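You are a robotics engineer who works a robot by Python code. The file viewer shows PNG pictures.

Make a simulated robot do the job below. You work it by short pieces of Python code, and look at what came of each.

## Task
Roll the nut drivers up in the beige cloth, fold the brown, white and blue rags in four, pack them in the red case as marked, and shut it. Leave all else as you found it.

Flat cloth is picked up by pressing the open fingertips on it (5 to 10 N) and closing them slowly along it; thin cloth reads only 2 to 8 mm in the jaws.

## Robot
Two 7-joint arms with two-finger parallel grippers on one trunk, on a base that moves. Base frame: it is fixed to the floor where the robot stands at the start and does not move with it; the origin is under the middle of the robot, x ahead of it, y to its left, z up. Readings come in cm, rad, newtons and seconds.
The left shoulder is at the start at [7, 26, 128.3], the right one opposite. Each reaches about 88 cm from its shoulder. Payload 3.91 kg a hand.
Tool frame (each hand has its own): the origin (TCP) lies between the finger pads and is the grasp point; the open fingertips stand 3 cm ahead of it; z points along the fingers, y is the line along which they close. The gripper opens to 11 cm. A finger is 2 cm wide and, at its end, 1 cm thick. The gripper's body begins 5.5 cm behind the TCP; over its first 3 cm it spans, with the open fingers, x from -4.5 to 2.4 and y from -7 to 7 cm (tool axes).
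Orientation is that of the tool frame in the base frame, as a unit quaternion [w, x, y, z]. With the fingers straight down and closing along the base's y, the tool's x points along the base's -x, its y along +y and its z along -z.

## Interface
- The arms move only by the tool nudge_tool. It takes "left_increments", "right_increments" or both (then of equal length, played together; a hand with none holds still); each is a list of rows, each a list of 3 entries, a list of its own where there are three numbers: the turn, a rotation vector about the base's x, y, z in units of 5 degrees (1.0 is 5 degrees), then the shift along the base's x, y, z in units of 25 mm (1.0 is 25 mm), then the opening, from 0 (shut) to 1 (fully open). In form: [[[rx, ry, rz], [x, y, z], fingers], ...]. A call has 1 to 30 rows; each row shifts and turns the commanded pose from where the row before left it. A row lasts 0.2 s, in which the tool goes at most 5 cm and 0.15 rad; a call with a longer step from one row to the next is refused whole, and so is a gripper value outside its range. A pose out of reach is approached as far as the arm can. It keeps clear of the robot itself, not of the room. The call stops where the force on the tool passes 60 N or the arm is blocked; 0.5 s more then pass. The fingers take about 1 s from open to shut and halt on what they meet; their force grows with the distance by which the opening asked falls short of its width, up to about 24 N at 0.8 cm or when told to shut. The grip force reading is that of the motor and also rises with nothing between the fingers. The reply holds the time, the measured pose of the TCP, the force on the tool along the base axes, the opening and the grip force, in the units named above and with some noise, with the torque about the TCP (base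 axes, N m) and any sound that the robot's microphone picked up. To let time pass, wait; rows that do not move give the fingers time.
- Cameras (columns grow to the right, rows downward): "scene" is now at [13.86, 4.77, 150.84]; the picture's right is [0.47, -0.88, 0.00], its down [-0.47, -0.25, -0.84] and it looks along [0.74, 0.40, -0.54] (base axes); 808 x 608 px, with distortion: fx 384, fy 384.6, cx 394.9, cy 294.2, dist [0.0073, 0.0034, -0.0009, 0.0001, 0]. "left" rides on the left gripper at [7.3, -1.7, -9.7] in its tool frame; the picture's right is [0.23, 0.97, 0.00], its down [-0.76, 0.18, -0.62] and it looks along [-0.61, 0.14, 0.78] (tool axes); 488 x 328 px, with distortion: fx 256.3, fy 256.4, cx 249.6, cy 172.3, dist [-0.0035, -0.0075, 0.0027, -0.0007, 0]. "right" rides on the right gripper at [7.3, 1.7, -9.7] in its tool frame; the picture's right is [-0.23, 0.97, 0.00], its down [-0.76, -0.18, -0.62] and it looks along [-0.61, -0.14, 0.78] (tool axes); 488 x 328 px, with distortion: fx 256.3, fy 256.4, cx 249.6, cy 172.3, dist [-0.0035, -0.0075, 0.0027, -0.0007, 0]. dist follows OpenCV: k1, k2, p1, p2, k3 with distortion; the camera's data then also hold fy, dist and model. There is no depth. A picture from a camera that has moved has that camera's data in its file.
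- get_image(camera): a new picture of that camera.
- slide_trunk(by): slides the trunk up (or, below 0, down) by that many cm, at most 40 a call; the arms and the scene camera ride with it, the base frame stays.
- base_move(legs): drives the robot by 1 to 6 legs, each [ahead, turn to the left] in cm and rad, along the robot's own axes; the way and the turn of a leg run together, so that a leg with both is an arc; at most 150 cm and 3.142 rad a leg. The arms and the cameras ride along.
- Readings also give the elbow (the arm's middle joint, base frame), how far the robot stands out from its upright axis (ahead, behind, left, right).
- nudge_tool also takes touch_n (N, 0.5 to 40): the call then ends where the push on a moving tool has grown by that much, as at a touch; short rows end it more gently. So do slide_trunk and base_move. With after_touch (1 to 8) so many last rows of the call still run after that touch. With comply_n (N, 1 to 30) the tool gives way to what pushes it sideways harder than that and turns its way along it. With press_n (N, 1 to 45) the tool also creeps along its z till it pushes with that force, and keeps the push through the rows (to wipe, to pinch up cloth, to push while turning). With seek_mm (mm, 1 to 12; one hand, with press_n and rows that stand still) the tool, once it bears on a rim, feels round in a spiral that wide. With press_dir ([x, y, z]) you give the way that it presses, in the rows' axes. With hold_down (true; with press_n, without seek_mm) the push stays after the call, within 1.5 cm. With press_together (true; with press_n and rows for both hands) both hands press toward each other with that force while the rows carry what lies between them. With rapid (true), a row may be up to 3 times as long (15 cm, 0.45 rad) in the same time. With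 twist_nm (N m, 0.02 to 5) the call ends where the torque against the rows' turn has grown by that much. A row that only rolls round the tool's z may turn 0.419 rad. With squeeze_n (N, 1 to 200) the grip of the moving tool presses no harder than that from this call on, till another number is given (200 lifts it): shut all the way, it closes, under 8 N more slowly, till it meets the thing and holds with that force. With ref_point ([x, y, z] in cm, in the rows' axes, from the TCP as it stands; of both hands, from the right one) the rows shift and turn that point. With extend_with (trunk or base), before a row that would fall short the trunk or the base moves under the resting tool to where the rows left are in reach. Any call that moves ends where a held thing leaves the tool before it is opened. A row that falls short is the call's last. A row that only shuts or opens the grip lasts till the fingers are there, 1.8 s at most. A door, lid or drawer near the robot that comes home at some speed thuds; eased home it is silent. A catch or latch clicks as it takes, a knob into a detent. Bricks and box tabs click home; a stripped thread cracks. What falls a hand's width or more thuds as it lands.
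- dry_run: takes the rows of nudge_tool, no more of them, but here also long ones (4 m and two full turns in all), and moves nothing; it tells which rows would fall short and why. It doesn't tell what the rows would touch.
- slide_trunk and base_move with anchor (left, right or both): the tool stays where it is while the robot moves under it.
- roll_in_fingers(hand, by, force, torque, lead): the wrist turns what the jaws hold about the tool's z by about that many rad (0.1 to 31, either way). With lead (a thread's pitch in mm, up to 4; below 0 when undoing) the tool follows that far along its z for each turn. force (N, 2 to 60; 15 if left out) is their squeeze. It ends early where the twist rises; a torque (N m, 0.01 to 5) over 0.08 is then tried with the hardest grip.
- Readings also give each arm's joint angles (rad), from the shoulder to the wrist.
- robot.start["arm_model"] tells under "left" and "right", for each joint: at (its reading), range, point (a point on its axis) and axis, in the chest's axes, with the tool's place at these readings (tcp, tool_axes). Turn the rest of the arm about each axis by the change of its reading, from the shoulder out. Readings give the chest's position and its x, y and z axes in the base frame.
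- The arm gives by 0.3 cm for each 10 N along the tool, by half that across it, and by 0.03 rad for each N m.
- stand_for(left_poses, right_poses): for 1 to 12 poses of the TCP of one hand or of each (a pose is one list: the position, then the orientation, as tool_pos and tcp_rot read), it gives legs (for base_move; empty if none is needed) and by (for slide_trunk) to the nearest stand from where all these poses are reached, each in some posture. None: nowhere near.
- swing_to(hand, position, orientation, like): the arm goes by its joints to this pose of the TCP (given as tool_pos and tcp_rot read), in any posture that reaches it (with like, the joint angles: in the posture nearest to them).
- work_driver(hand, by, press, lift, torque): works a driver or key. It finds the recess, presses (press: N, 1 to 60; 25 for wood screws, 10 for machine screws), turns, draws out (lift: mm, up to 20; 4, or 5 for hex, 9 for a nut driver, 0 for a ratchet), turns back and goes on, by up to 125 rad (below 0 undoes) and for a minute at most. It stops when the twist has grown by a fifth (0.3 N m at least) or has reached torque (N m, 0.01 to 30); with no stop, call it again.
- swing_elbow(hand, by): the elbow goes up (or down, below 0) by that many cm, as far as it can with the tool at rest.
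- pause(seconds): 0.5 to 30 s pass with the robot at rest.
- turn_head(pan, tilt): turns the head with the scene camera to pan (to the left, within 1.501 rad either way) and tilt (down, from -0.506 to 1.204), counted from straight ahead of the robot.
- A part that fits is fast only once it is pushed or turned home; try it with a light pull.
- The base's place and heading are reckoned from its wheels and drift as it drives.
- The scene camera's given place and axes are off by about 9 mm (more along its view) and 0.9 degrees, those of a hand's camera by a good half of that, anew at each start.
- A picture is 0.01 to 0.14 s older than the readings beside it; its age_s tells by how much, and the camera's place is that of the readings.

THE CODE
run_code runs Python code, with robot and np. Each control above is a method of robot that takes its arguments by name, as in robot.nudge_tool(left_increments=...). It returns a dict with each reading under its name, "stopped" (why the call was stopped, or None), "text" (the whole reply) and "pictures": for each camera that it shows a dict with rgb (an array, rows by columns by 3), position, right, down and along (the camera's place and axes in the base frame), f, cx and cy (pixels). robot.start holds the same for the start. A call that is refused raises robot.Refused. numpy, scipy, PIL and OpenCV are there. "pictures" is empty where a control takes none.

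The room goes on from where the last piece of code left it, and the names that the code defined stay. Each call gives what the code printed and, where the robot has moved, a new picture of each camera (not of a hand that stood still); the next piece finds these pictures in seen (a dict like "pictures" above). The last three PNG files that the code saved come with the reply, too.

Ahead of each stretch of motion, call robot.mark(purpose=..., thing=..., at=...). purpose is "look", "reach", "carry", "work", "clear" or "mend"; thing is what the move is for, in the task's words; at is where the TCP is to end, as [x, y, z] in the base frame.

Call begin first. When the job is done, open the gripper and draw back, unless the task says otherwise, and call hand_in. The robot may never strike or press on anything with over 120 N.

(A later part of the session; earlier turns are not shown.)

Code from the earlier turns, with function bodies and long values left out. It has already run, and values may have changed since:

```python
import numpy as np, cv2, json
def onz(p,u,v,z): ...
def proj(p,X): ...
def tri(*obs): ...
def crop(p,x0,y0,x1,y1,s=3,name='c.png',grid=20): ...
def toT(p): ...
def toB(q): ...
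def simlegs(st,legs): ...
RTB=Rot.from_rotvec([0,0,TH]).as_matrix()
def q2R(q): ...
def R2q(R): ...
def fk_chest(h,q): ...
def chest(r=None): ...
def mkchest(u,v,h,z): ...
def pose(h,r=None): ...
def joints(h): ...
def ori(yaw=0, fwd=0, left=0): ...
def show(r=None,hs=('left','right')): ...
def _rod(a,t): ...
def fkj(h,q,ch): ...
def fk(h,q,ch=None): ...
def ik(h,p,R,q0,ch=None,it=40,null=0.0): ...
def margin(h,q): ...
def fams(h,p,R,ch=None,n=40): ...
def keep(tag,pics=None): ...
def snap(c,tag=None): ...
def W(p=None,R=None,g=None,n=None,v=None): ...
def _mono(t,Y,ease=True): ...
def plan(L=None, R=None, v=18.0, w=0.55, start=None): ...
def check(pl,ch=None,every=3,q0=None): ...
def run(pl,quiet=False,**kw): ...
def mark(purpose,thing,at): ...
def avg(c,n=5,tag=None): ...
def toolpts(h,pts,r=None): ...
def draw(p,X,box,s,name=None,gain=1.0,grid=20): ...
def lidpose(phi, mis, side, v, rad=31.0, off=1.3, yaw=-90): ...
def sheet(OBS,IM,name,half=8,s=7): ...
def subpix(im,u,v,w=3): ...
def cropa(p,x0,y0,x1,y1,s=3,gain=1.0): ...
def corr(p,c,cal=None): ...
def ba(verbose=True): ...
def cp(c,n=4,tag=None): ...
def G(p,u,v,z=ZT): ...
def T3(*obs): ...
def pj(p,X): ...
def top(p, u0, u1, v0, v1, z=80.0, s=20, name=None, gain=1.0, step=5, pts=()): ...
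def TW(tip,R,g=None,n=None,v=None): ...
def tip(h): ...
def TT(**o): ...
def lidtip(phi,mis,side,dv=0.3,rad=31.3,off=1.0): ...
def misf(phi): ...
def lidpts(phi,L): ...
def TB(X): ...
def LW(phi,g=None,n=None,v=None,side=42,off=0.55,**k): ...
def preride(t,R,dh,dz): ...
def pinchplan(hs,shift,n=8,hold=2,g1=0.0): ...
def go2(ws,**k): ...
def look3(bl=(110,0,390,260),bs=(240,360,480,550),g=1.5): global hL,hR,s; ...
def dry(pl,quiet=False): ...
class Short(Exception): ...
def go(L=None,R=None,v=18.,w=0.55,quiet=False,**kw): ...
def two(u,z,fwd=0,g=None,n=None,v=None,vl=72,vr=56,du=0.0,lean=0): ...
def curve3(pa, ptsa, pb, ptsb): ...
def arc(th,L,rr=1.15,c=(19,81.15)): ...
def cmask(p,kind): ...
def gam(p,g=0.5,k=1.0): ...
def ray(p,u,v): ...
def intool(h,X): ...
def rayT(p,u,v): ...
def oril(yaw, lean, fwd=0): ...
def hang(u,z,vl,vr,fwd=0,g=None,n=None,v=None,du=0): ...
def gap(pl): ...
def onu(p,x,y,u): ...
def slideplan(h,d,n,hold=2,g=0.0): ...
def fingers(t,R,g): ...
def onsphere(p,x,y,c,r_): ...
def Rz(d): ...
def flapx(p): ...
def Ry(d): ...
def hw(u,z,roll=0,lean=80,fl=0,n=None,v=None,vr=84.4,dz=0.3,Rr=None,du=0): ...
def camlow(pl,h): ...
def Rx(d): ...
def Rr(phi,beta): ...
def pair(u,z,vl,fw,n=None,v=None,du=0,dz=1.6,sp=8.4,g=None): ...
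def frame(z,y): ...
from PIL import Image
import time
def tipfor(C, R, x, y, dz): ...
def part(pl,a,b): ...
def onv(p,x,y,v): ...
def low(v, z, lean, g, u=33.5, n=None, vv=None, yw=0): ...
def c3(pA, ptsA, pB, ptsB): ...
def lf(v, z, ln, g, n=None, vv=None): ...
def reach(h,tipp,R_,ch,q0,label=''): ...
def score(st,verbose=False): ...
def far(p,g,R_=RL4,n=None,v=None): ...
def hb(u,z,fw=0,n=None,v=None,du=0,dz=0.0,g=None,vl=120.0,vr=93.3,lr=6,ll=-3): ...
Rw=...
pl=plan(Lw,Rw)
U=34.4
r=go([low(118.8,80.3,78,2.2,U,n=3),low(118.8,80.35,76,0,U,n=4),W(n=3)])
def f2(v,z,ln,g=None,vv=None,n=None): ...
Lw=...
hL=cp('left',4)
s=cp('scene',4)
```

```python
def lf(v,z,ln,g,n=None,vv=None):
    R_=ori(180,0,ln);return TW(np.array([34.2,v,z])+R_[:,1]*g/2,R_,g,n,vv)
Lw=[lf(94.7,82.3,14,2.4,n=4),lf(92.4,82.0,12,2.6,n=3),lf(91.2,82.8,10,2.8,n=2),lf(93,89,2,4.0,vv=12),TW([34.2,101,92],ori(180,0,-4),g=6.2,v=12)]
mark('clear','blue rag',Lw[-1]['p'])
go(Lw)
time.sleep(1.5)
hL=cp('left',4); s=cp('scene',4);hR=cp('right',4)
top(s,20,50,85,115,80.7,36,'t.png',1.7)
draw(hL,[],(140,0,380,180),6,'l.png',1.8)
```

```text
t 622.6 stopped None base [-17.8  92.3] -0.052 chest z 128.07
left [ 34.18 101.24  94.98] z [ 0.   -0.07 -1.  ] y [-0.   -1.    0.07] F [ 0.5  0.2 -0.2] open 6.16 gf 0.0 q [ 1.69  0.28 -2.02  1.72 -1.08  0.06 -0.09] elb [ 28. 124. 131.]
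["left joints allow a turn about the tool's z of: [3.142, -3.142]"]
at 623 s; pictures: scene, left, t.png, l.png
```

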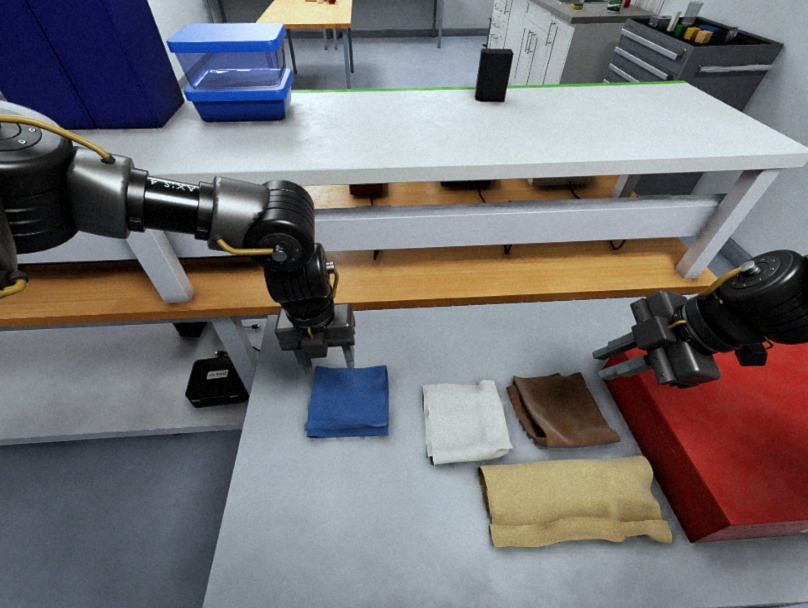

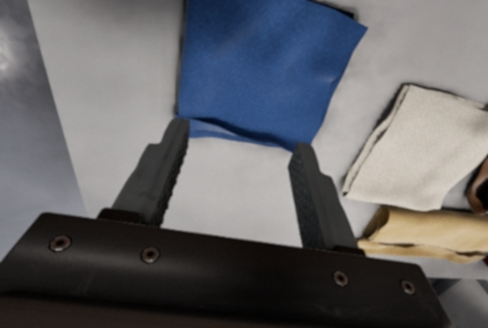

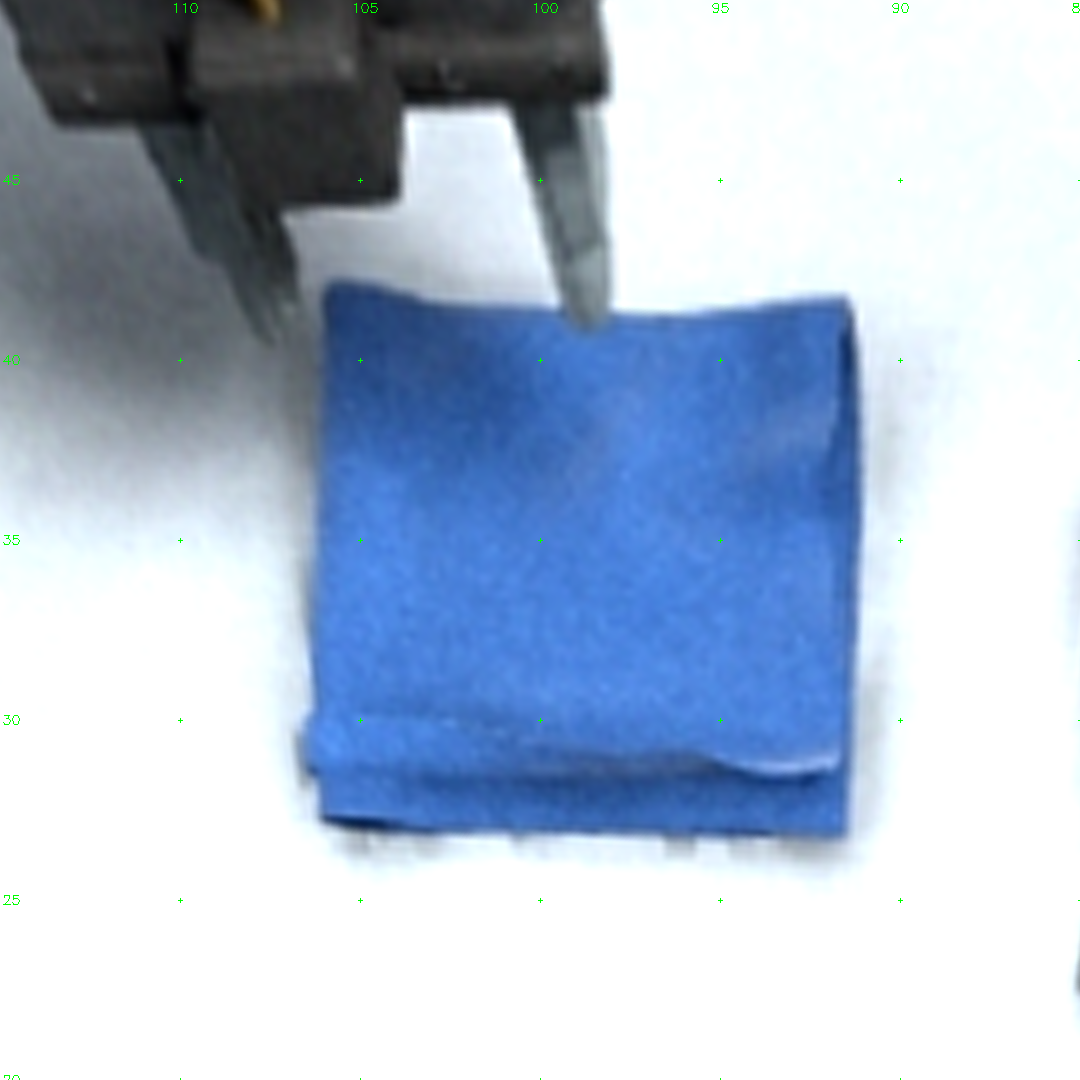

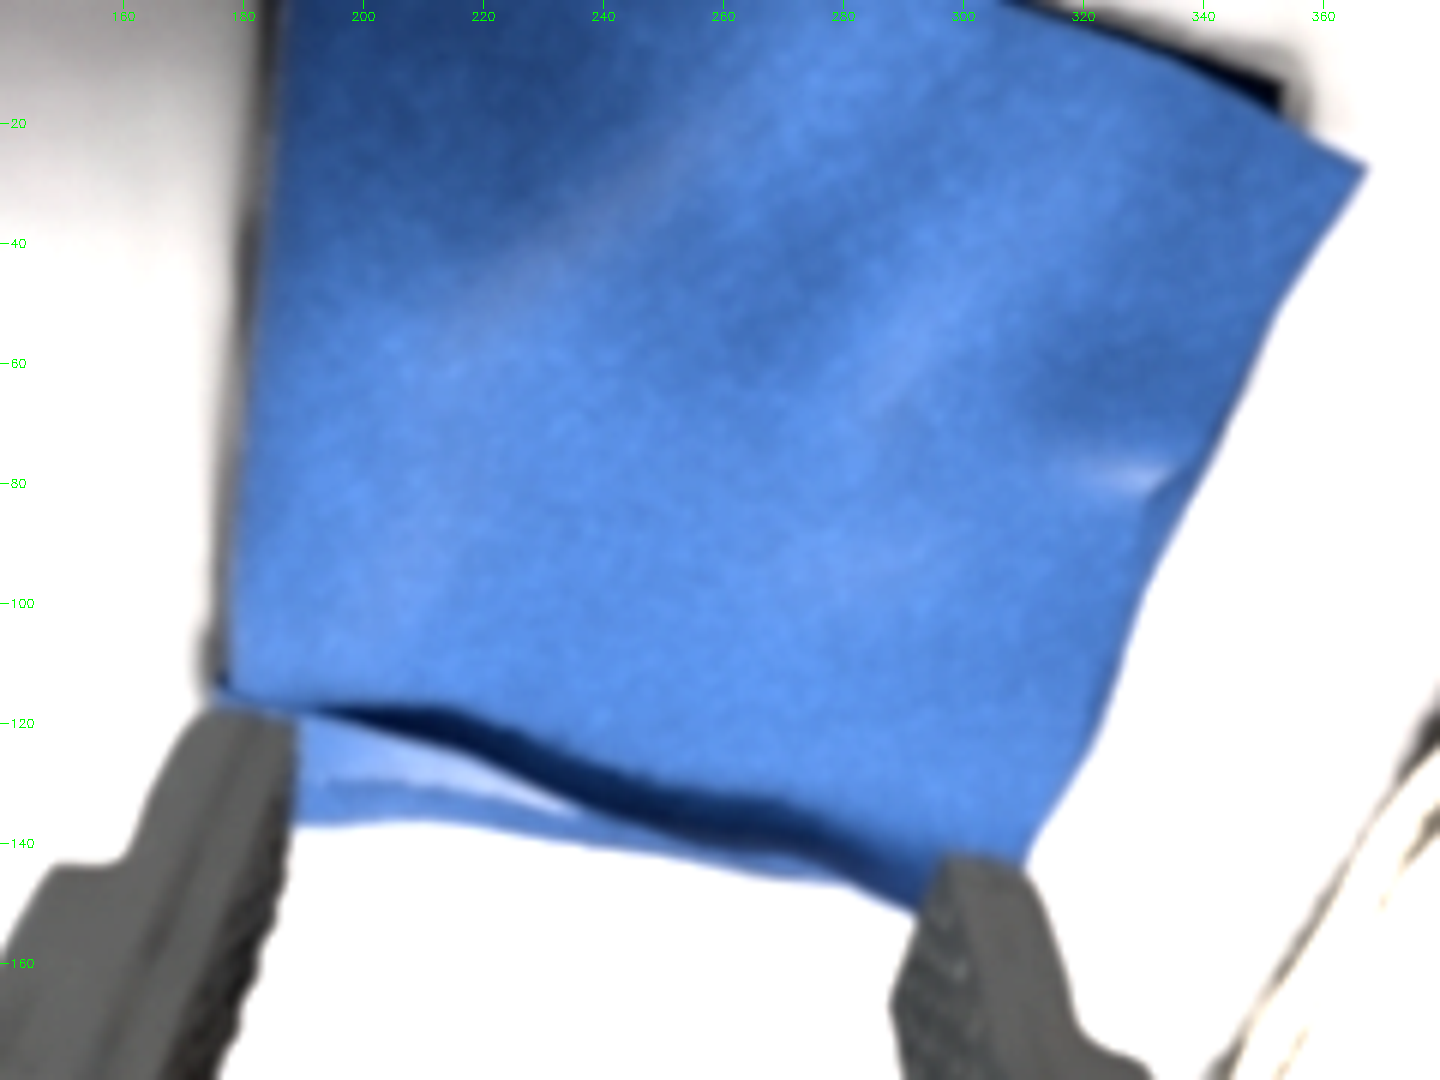

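```python
RB=ori(180,0,0)
Lw=[TW([34.0,101.5,84],RB,g=6.2,v=12),TW([34.0,101.5,80.75],RB,g=6.2,v=6)]
mark('reach','blue rag',Lw[-1]['p'])
go(Lw)
r=run(pinchplan(['left'],{'left':[0,0,0]},n=11,hold=4),press_n=9)
hL=cp('left',4);s=cp('scene',4);hR=cp('right',4)
draw(hL,[],(60,0,420,250),4,'l.png',1.8)
draw(s,[],(290,350,410,450),12,'s.png',1.8,10)
print(tip('left'))
```

```text
t 624.5 stopped None base [-17.8  92.3] -0.052 chest z 128.0
left [ 33.98 101.48  83.78] z [-0.  0. -1.] y [ 0. -1. -0.] F [0.5 0.2 0.2] open 6.18 gf 0.0 q [ 1.49  0.18 -2.14  1.5  -0.99 -0.04 -0.18] elb [ 28. 120. 124.]
["left joints allow a turn about the tool's z of: [2.967, -3.316]"]
t 630.3 stopped None base [-17.8  92.3] -0.052 chest z 128.0
left [ 34.04 101.46  83.51] z [-0.  0. -1.] y [ 0. -1. -0.] F [-0.3  1.4  9.3] open 1.12 gf 23.2 q [ 1.49  0.17 -2.14  1.49 -0.99 -0.04 -0.19] elb [ 28. 120. 123.]
["left joints allow a turn about the tool's z of: [2.967, -3.316]"]
[ 34.03555122 101.46844162  80.51003001]
at 630 s; pictures: scene, left, l.png, s.png
```

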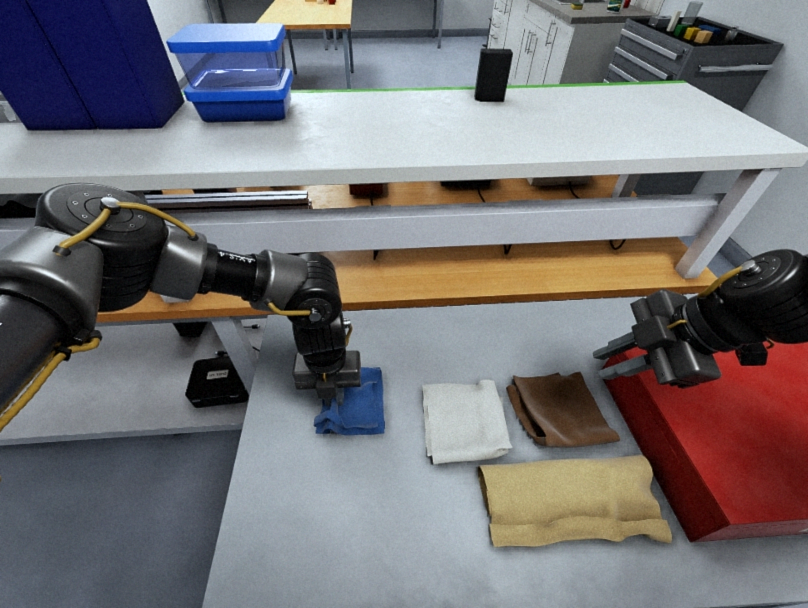

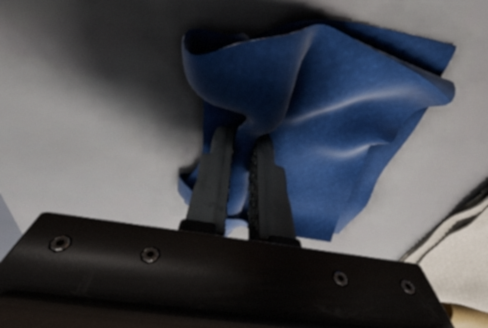

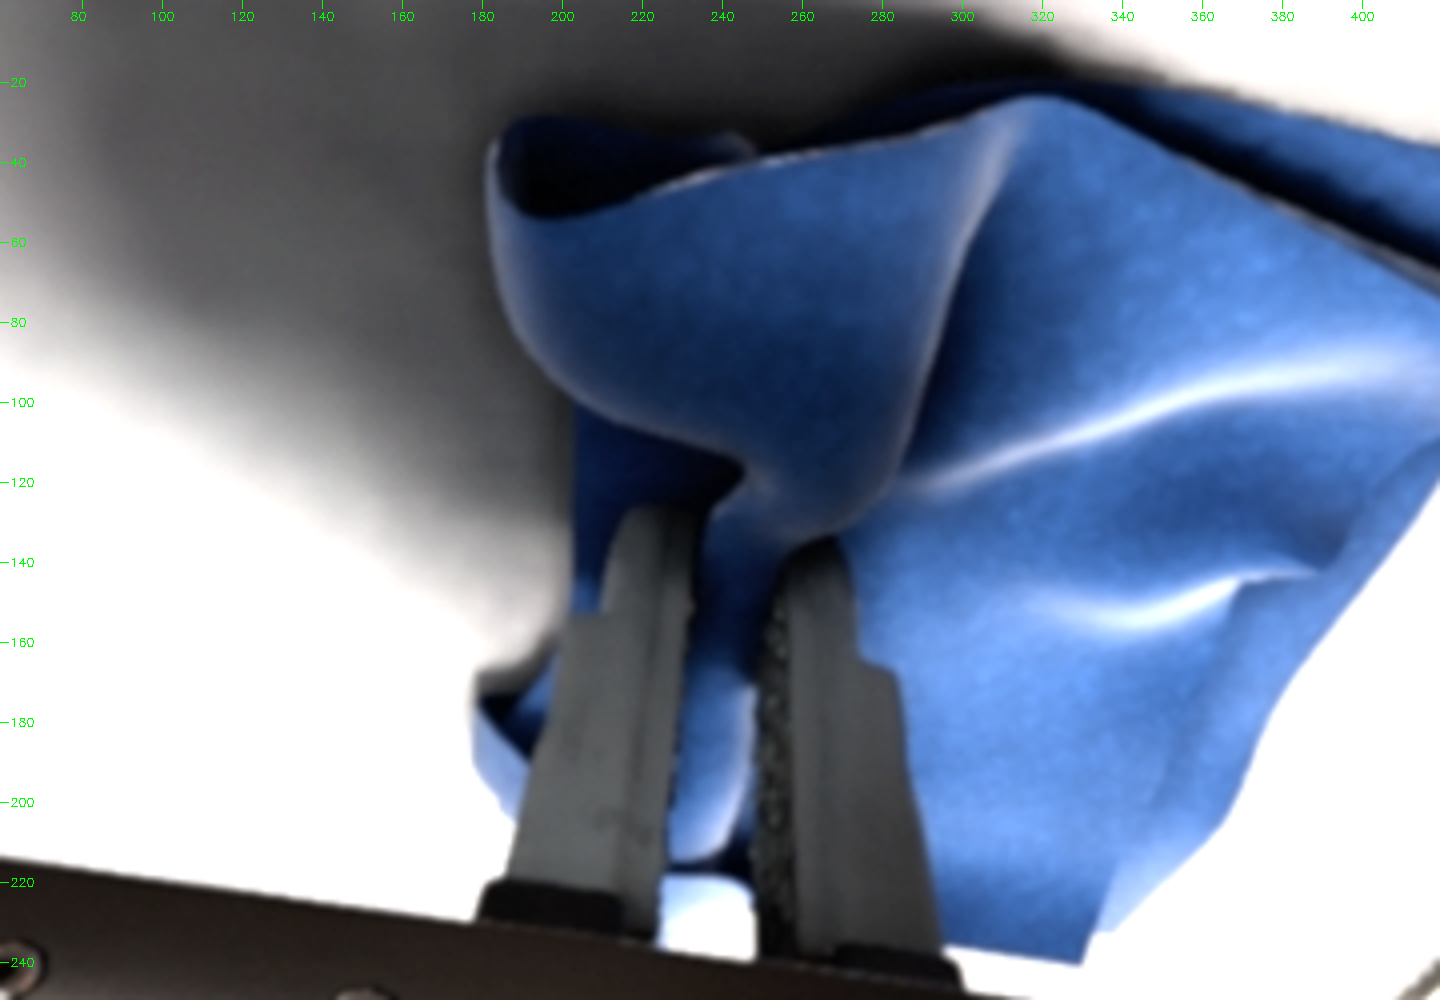

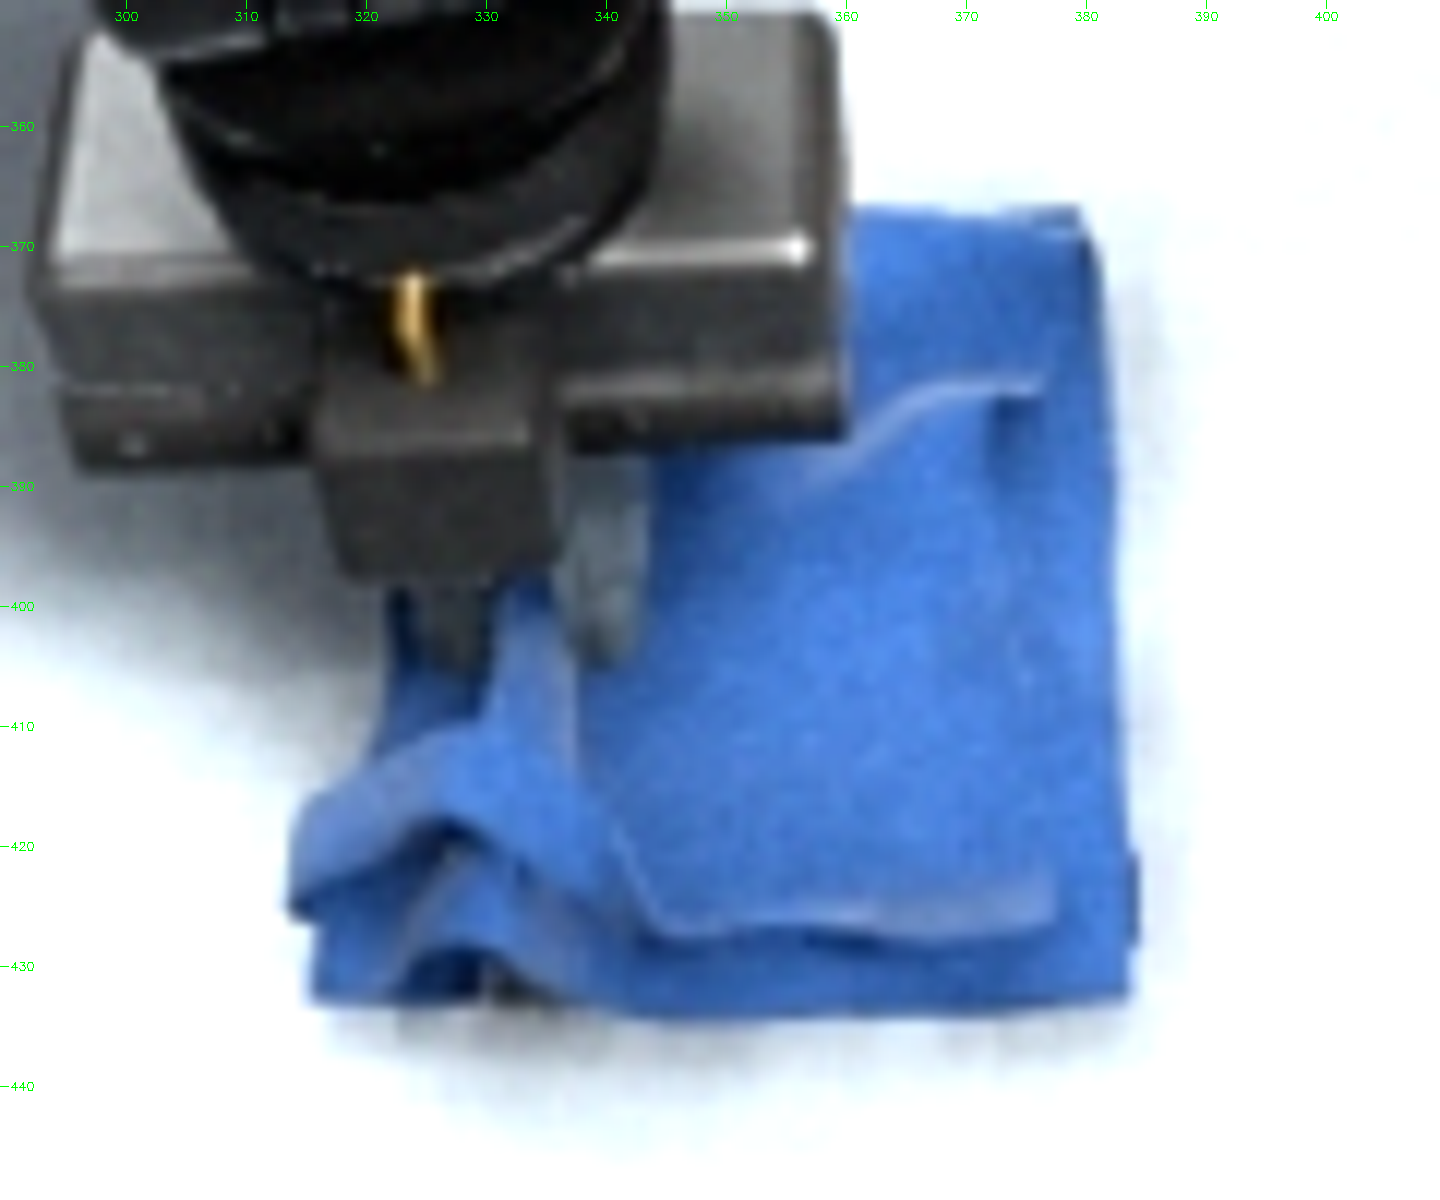

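```python
mark('carry','blue rag',[34,100.8,87])
go([TW([34.0,101.3,82],RB,v=3),TW([34.0,100.8,84],RB,v=5)])
time.sleep(1.5)
hL=cp('left',4);s=cp('scene',4);hR=cp('right',4)
draw(hL,[],(60,0,420,250),4,'l.png',2.2)
draw(s,[],(290,350,410,450),12,'s.png',1.8,10)
draw(hR,[],(210,120,330,220),10,'r.png',1.5,10)
```

```text
t 632.0 stopped None base [-17.8  92.3] -0.052 chest z 128.0
left [ 33.99 100.83  86.59] z [-0.  0. -1.] y [ 0. -1. -0.] F [0.2 0.4 0.4] open 1.06 gf 21.3 q [ 1.54  0.18 -2.1   1.55 -1.04 -0.02 -0.14] elb [ 28. 120. 125.]
["left joints allow a turn about the tool's z of: [2.967, -3.316]"]
at 632 s; pictures: scene, left, l.png, s.png, r.png
```

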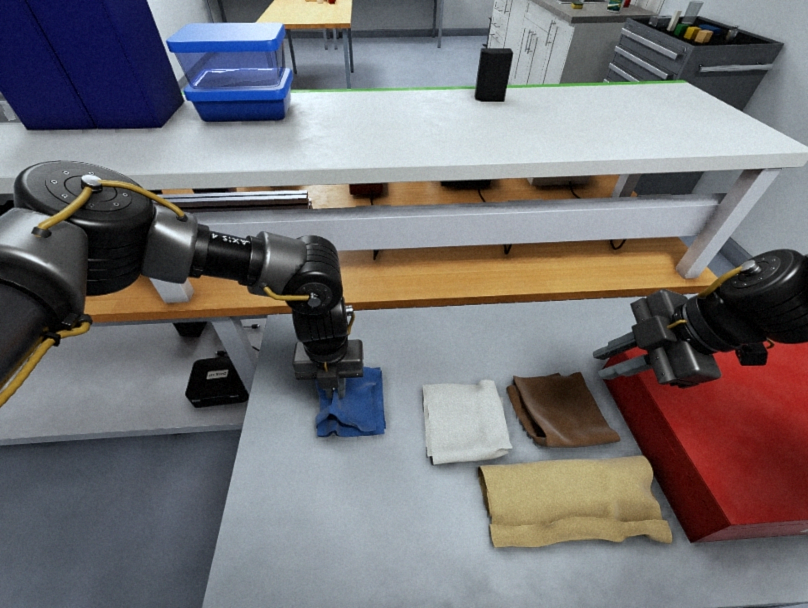

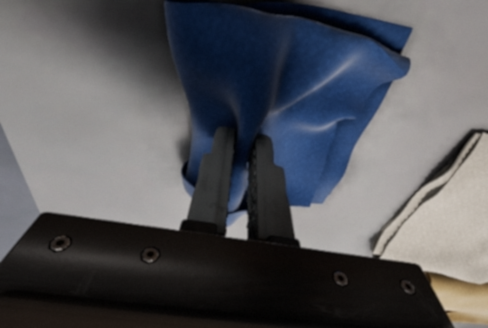

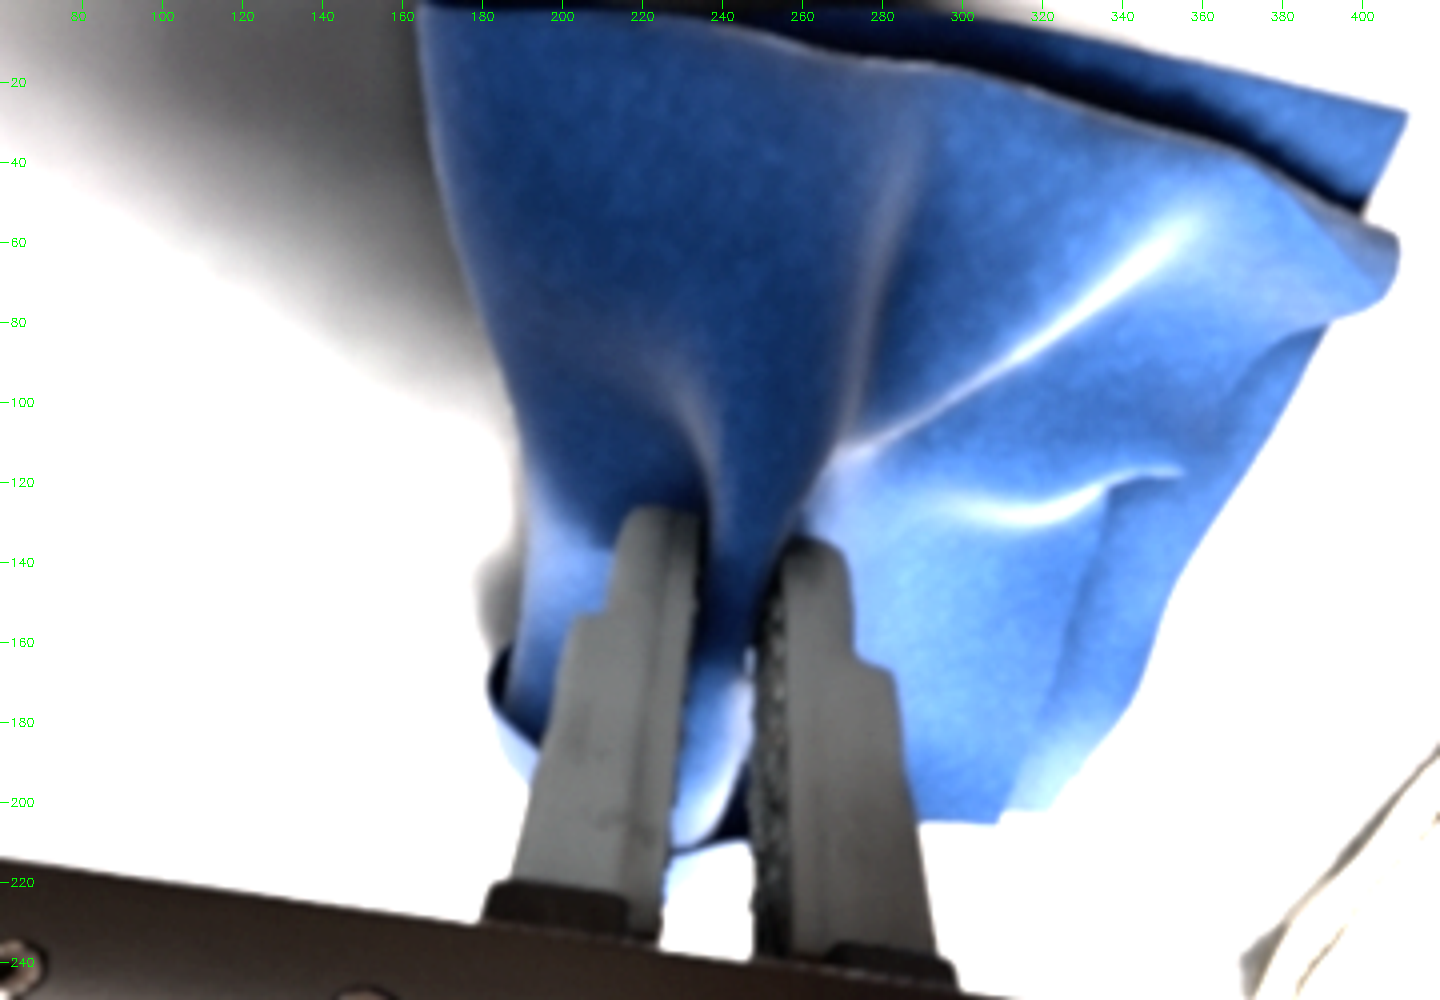

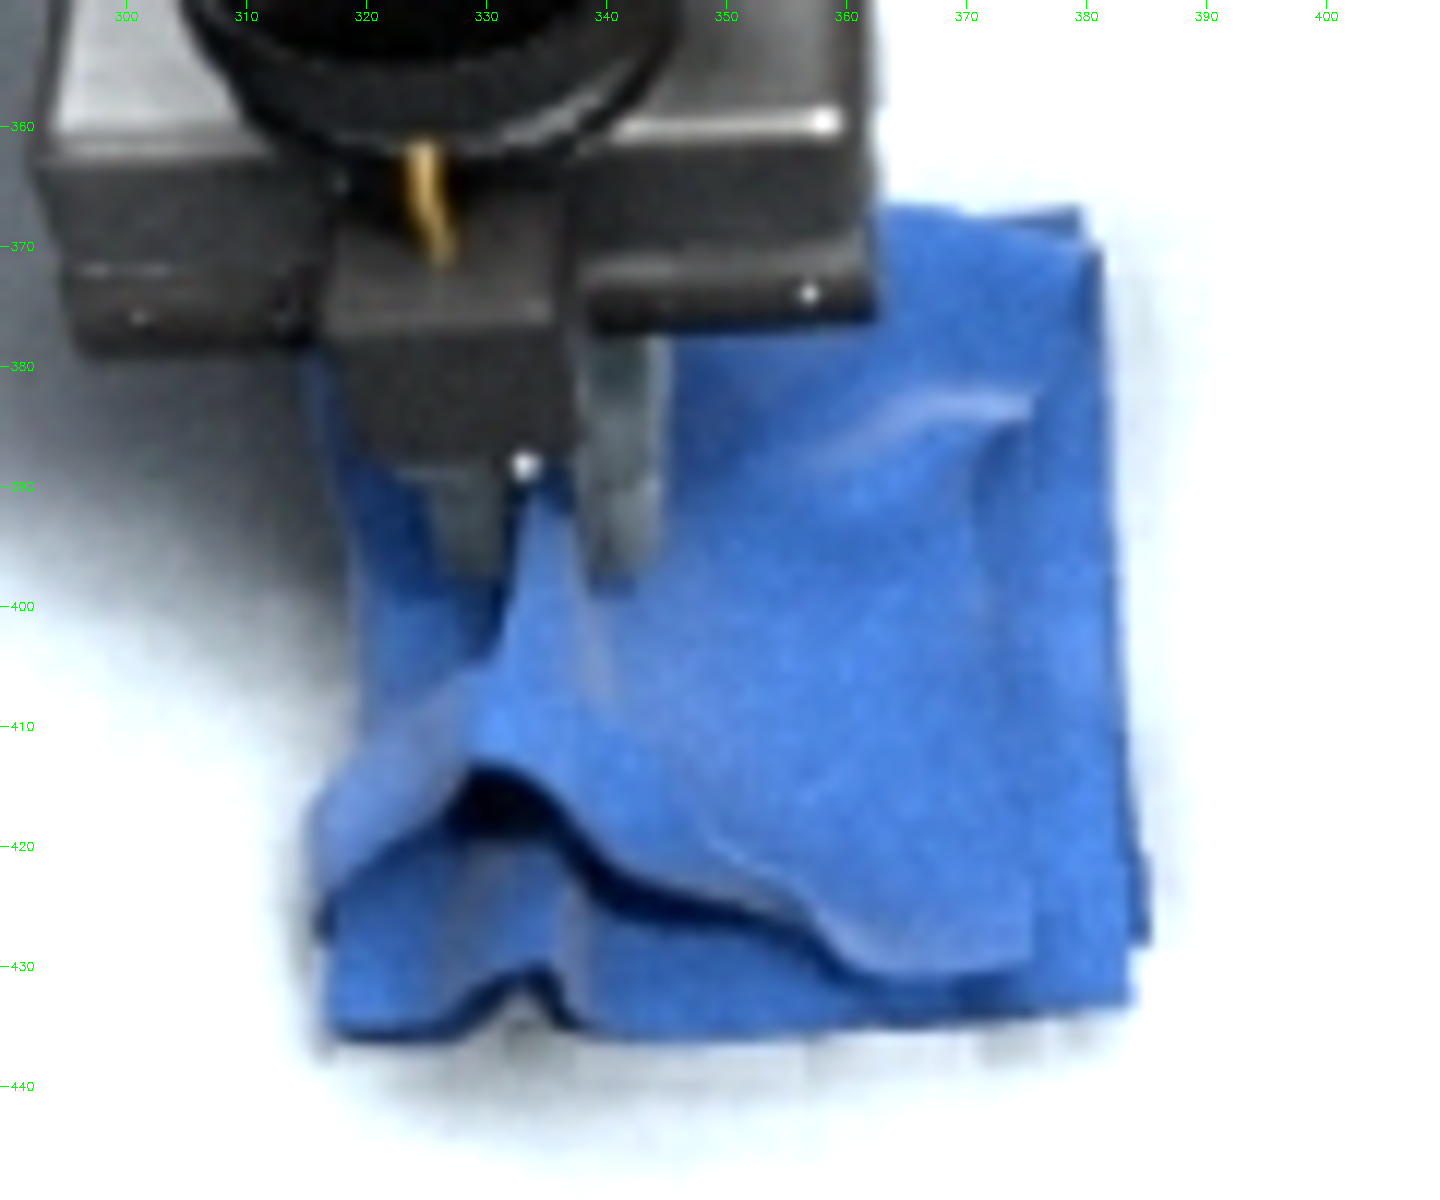

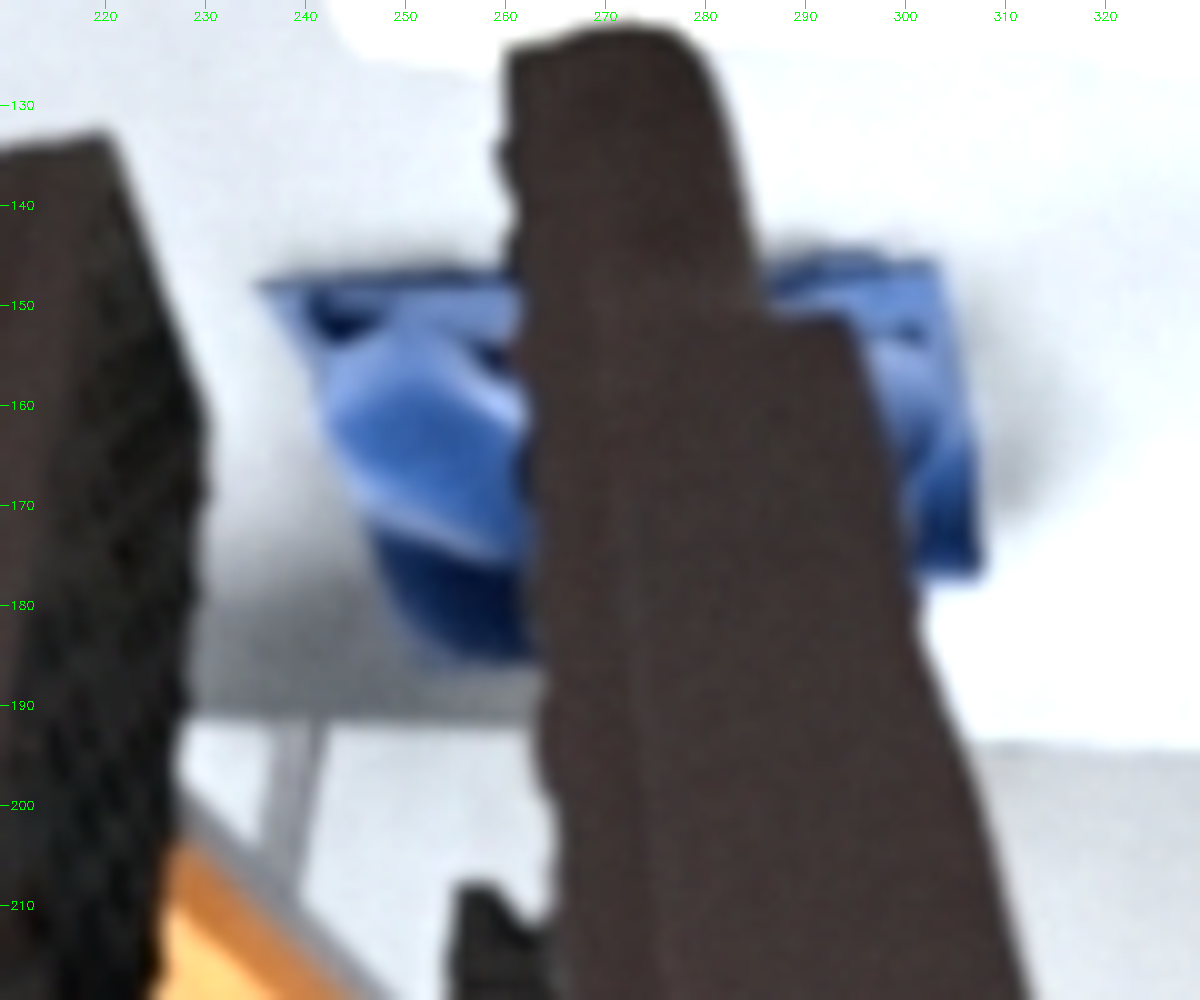

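```python
mark('mend','blue rag',[34,101.5,83.6])
go([TW([34.0,101.4,81.2],RB,v=5),TW([34.0,101.5,80.75],RB,v=3)],quiet=True)
rows=[[[0,0,0],[0,0,0],0.0]]*2+[[[0,0,0],(RTB@np.array([0,0.06,0])/2.5).tolist(),float((1.2+(6.6-1.2)*(i+1)/9)/11)] for i in range(9)]+[[[0,0,0],[0,0,0],6.6/11]]
r=run({'left':dict(rows=rows)},press_n=5)
print(tip('left'))
go([TW([34.0,102,88],RB,v=12)])
hL=cp('left',4);s=cp('scene',4)
draw(hL,[],(60,0,420,250),4,'l.png',2.0)
draw(s,[],(290,350,410,450),12,'s.png',1.8,10)
```

```text
t 636.3 stopped None base [-17.8  92.3] -0.052 chest z 128.0
left [ 33.99 101.95  83.43] z [ 0.    0.01 -1.  ] y [-0.   -1.   -0.01] F [-0.1 -1.2  4.7] open 6.6 gf 0.0 q [ 1.48  0.19 -2.13  1.5  -1.   -0.05 -0.2 ] elb [ 28. 121. 123.]
["left joints allow a turn about the tool's z of: [2.967, -3.316]"]
[ 33.99548306 101.97207843  80.430054  ]
t 637.5 stopped None base [-17.8  92.3] -0.052 chest z 128.0
left [ 33.98 102.16  90.86] z [ 0. -0. -1.] y [ 0. -1.  0.] F [ 0.3  0.3 -0.1] open 6.64 gf 0.0 q [ 1.61  0.24 -2.05  1.66 -1.09 -0.   -0.11] elb [ 28. 122. 128.]
["left joints allow a turn about the tool's z of: [2.967, -3.142]"]
at 638 s; pictures: scene, left, l.png, s.png
```

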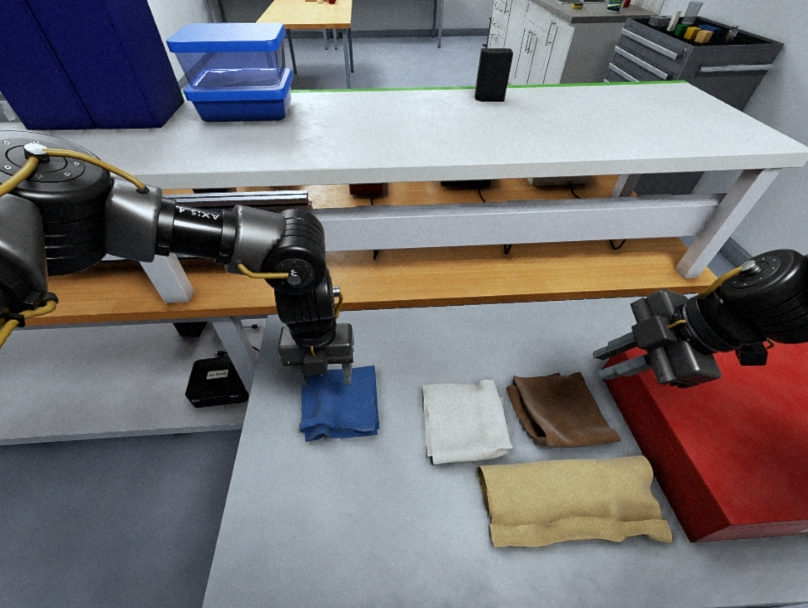

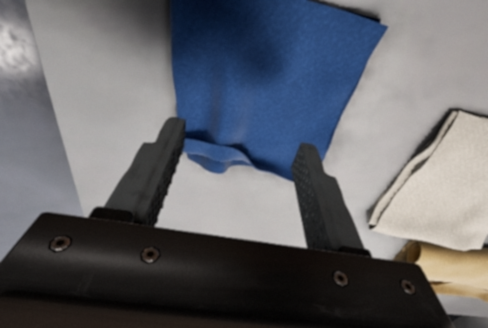

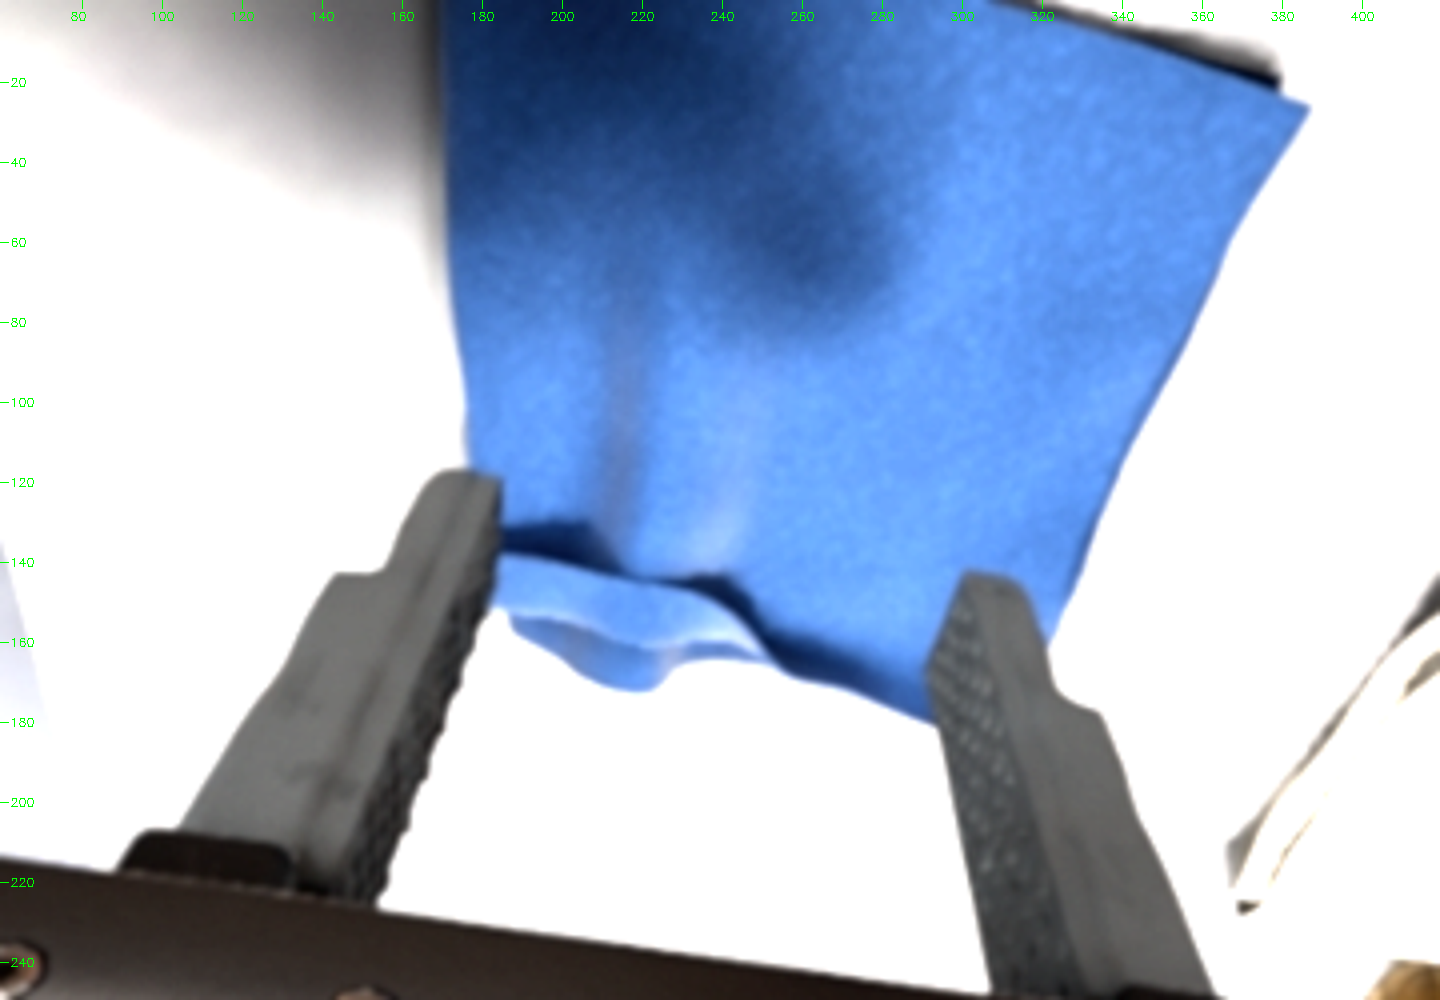

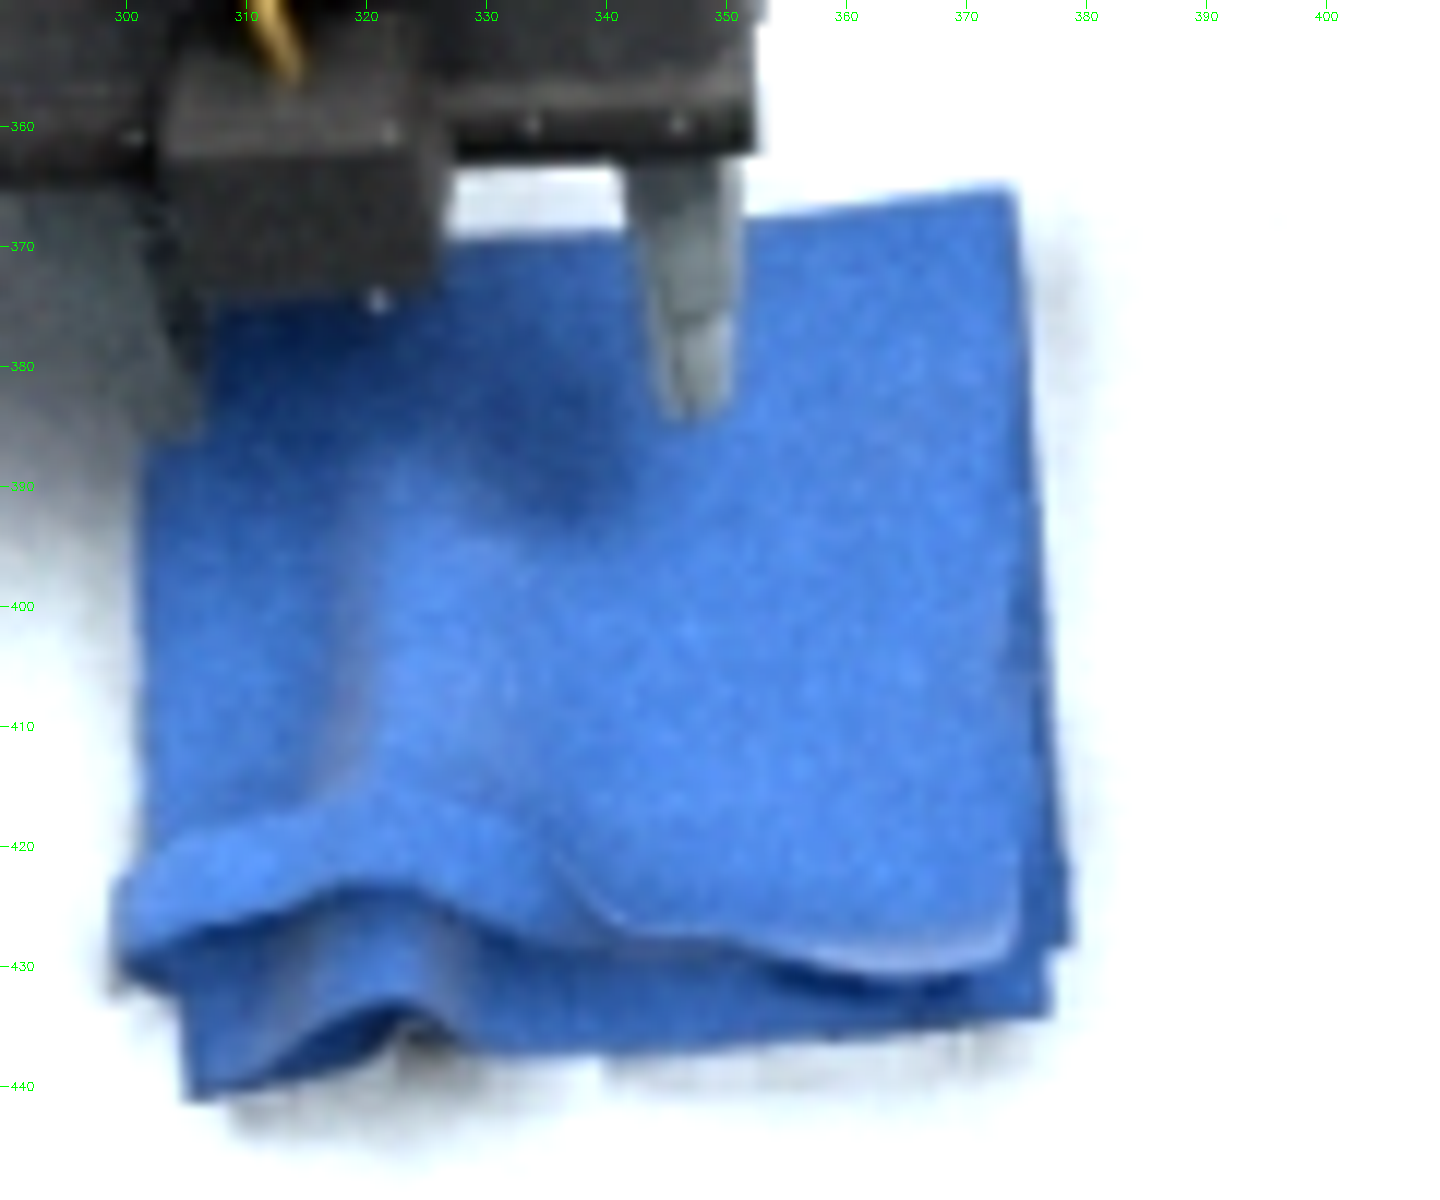

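```python
import inspect
show()
```

```text
t 637.5 stopped None base [-17.8  92.3] -0.052 chest z 128.0
left [ 33.98 102.16  90.86] z [ 0. -0. -1.] y [ 0. -1.  0.] F [ 0.3  0.3 -0.1] open 6.64 gf 0.0 q [ 1.61  0.24 -2.05  1.66 -1.09 -0.   -0.11] elb [ 28. 122. 128.]
right [ 26.26  58.77 102.68] z [ 0.24  0.4  -0.88] y [-0.97  0.05 -0.24] F [1.5 1.3 1.2] open 1.89 gf 0.1 q [ 1.94  1.13 -2.16  2.17 -0.79  0.03  0.95] elb [  4.  32. 133.]
["left joints allow a turn about the tool's z of: [2.967, -3.142]"]
at 638 s; pictures: none, as the robot has not moved
```

```python
s=robot.get_image(camera='scene')['pictures']['scene']
hL=robot.get_image(camera='left')['pictures']['left']
Image.fromarray(s['rgb']).resize((1616,1216),Image.LANCZOS).save('a.png')
Image.fromarray(hL['rgb']).resize((1464,984),Image.LANCZOS).save('b.png')
```

```text
at 638 s; pictures: a.png, b.png
```

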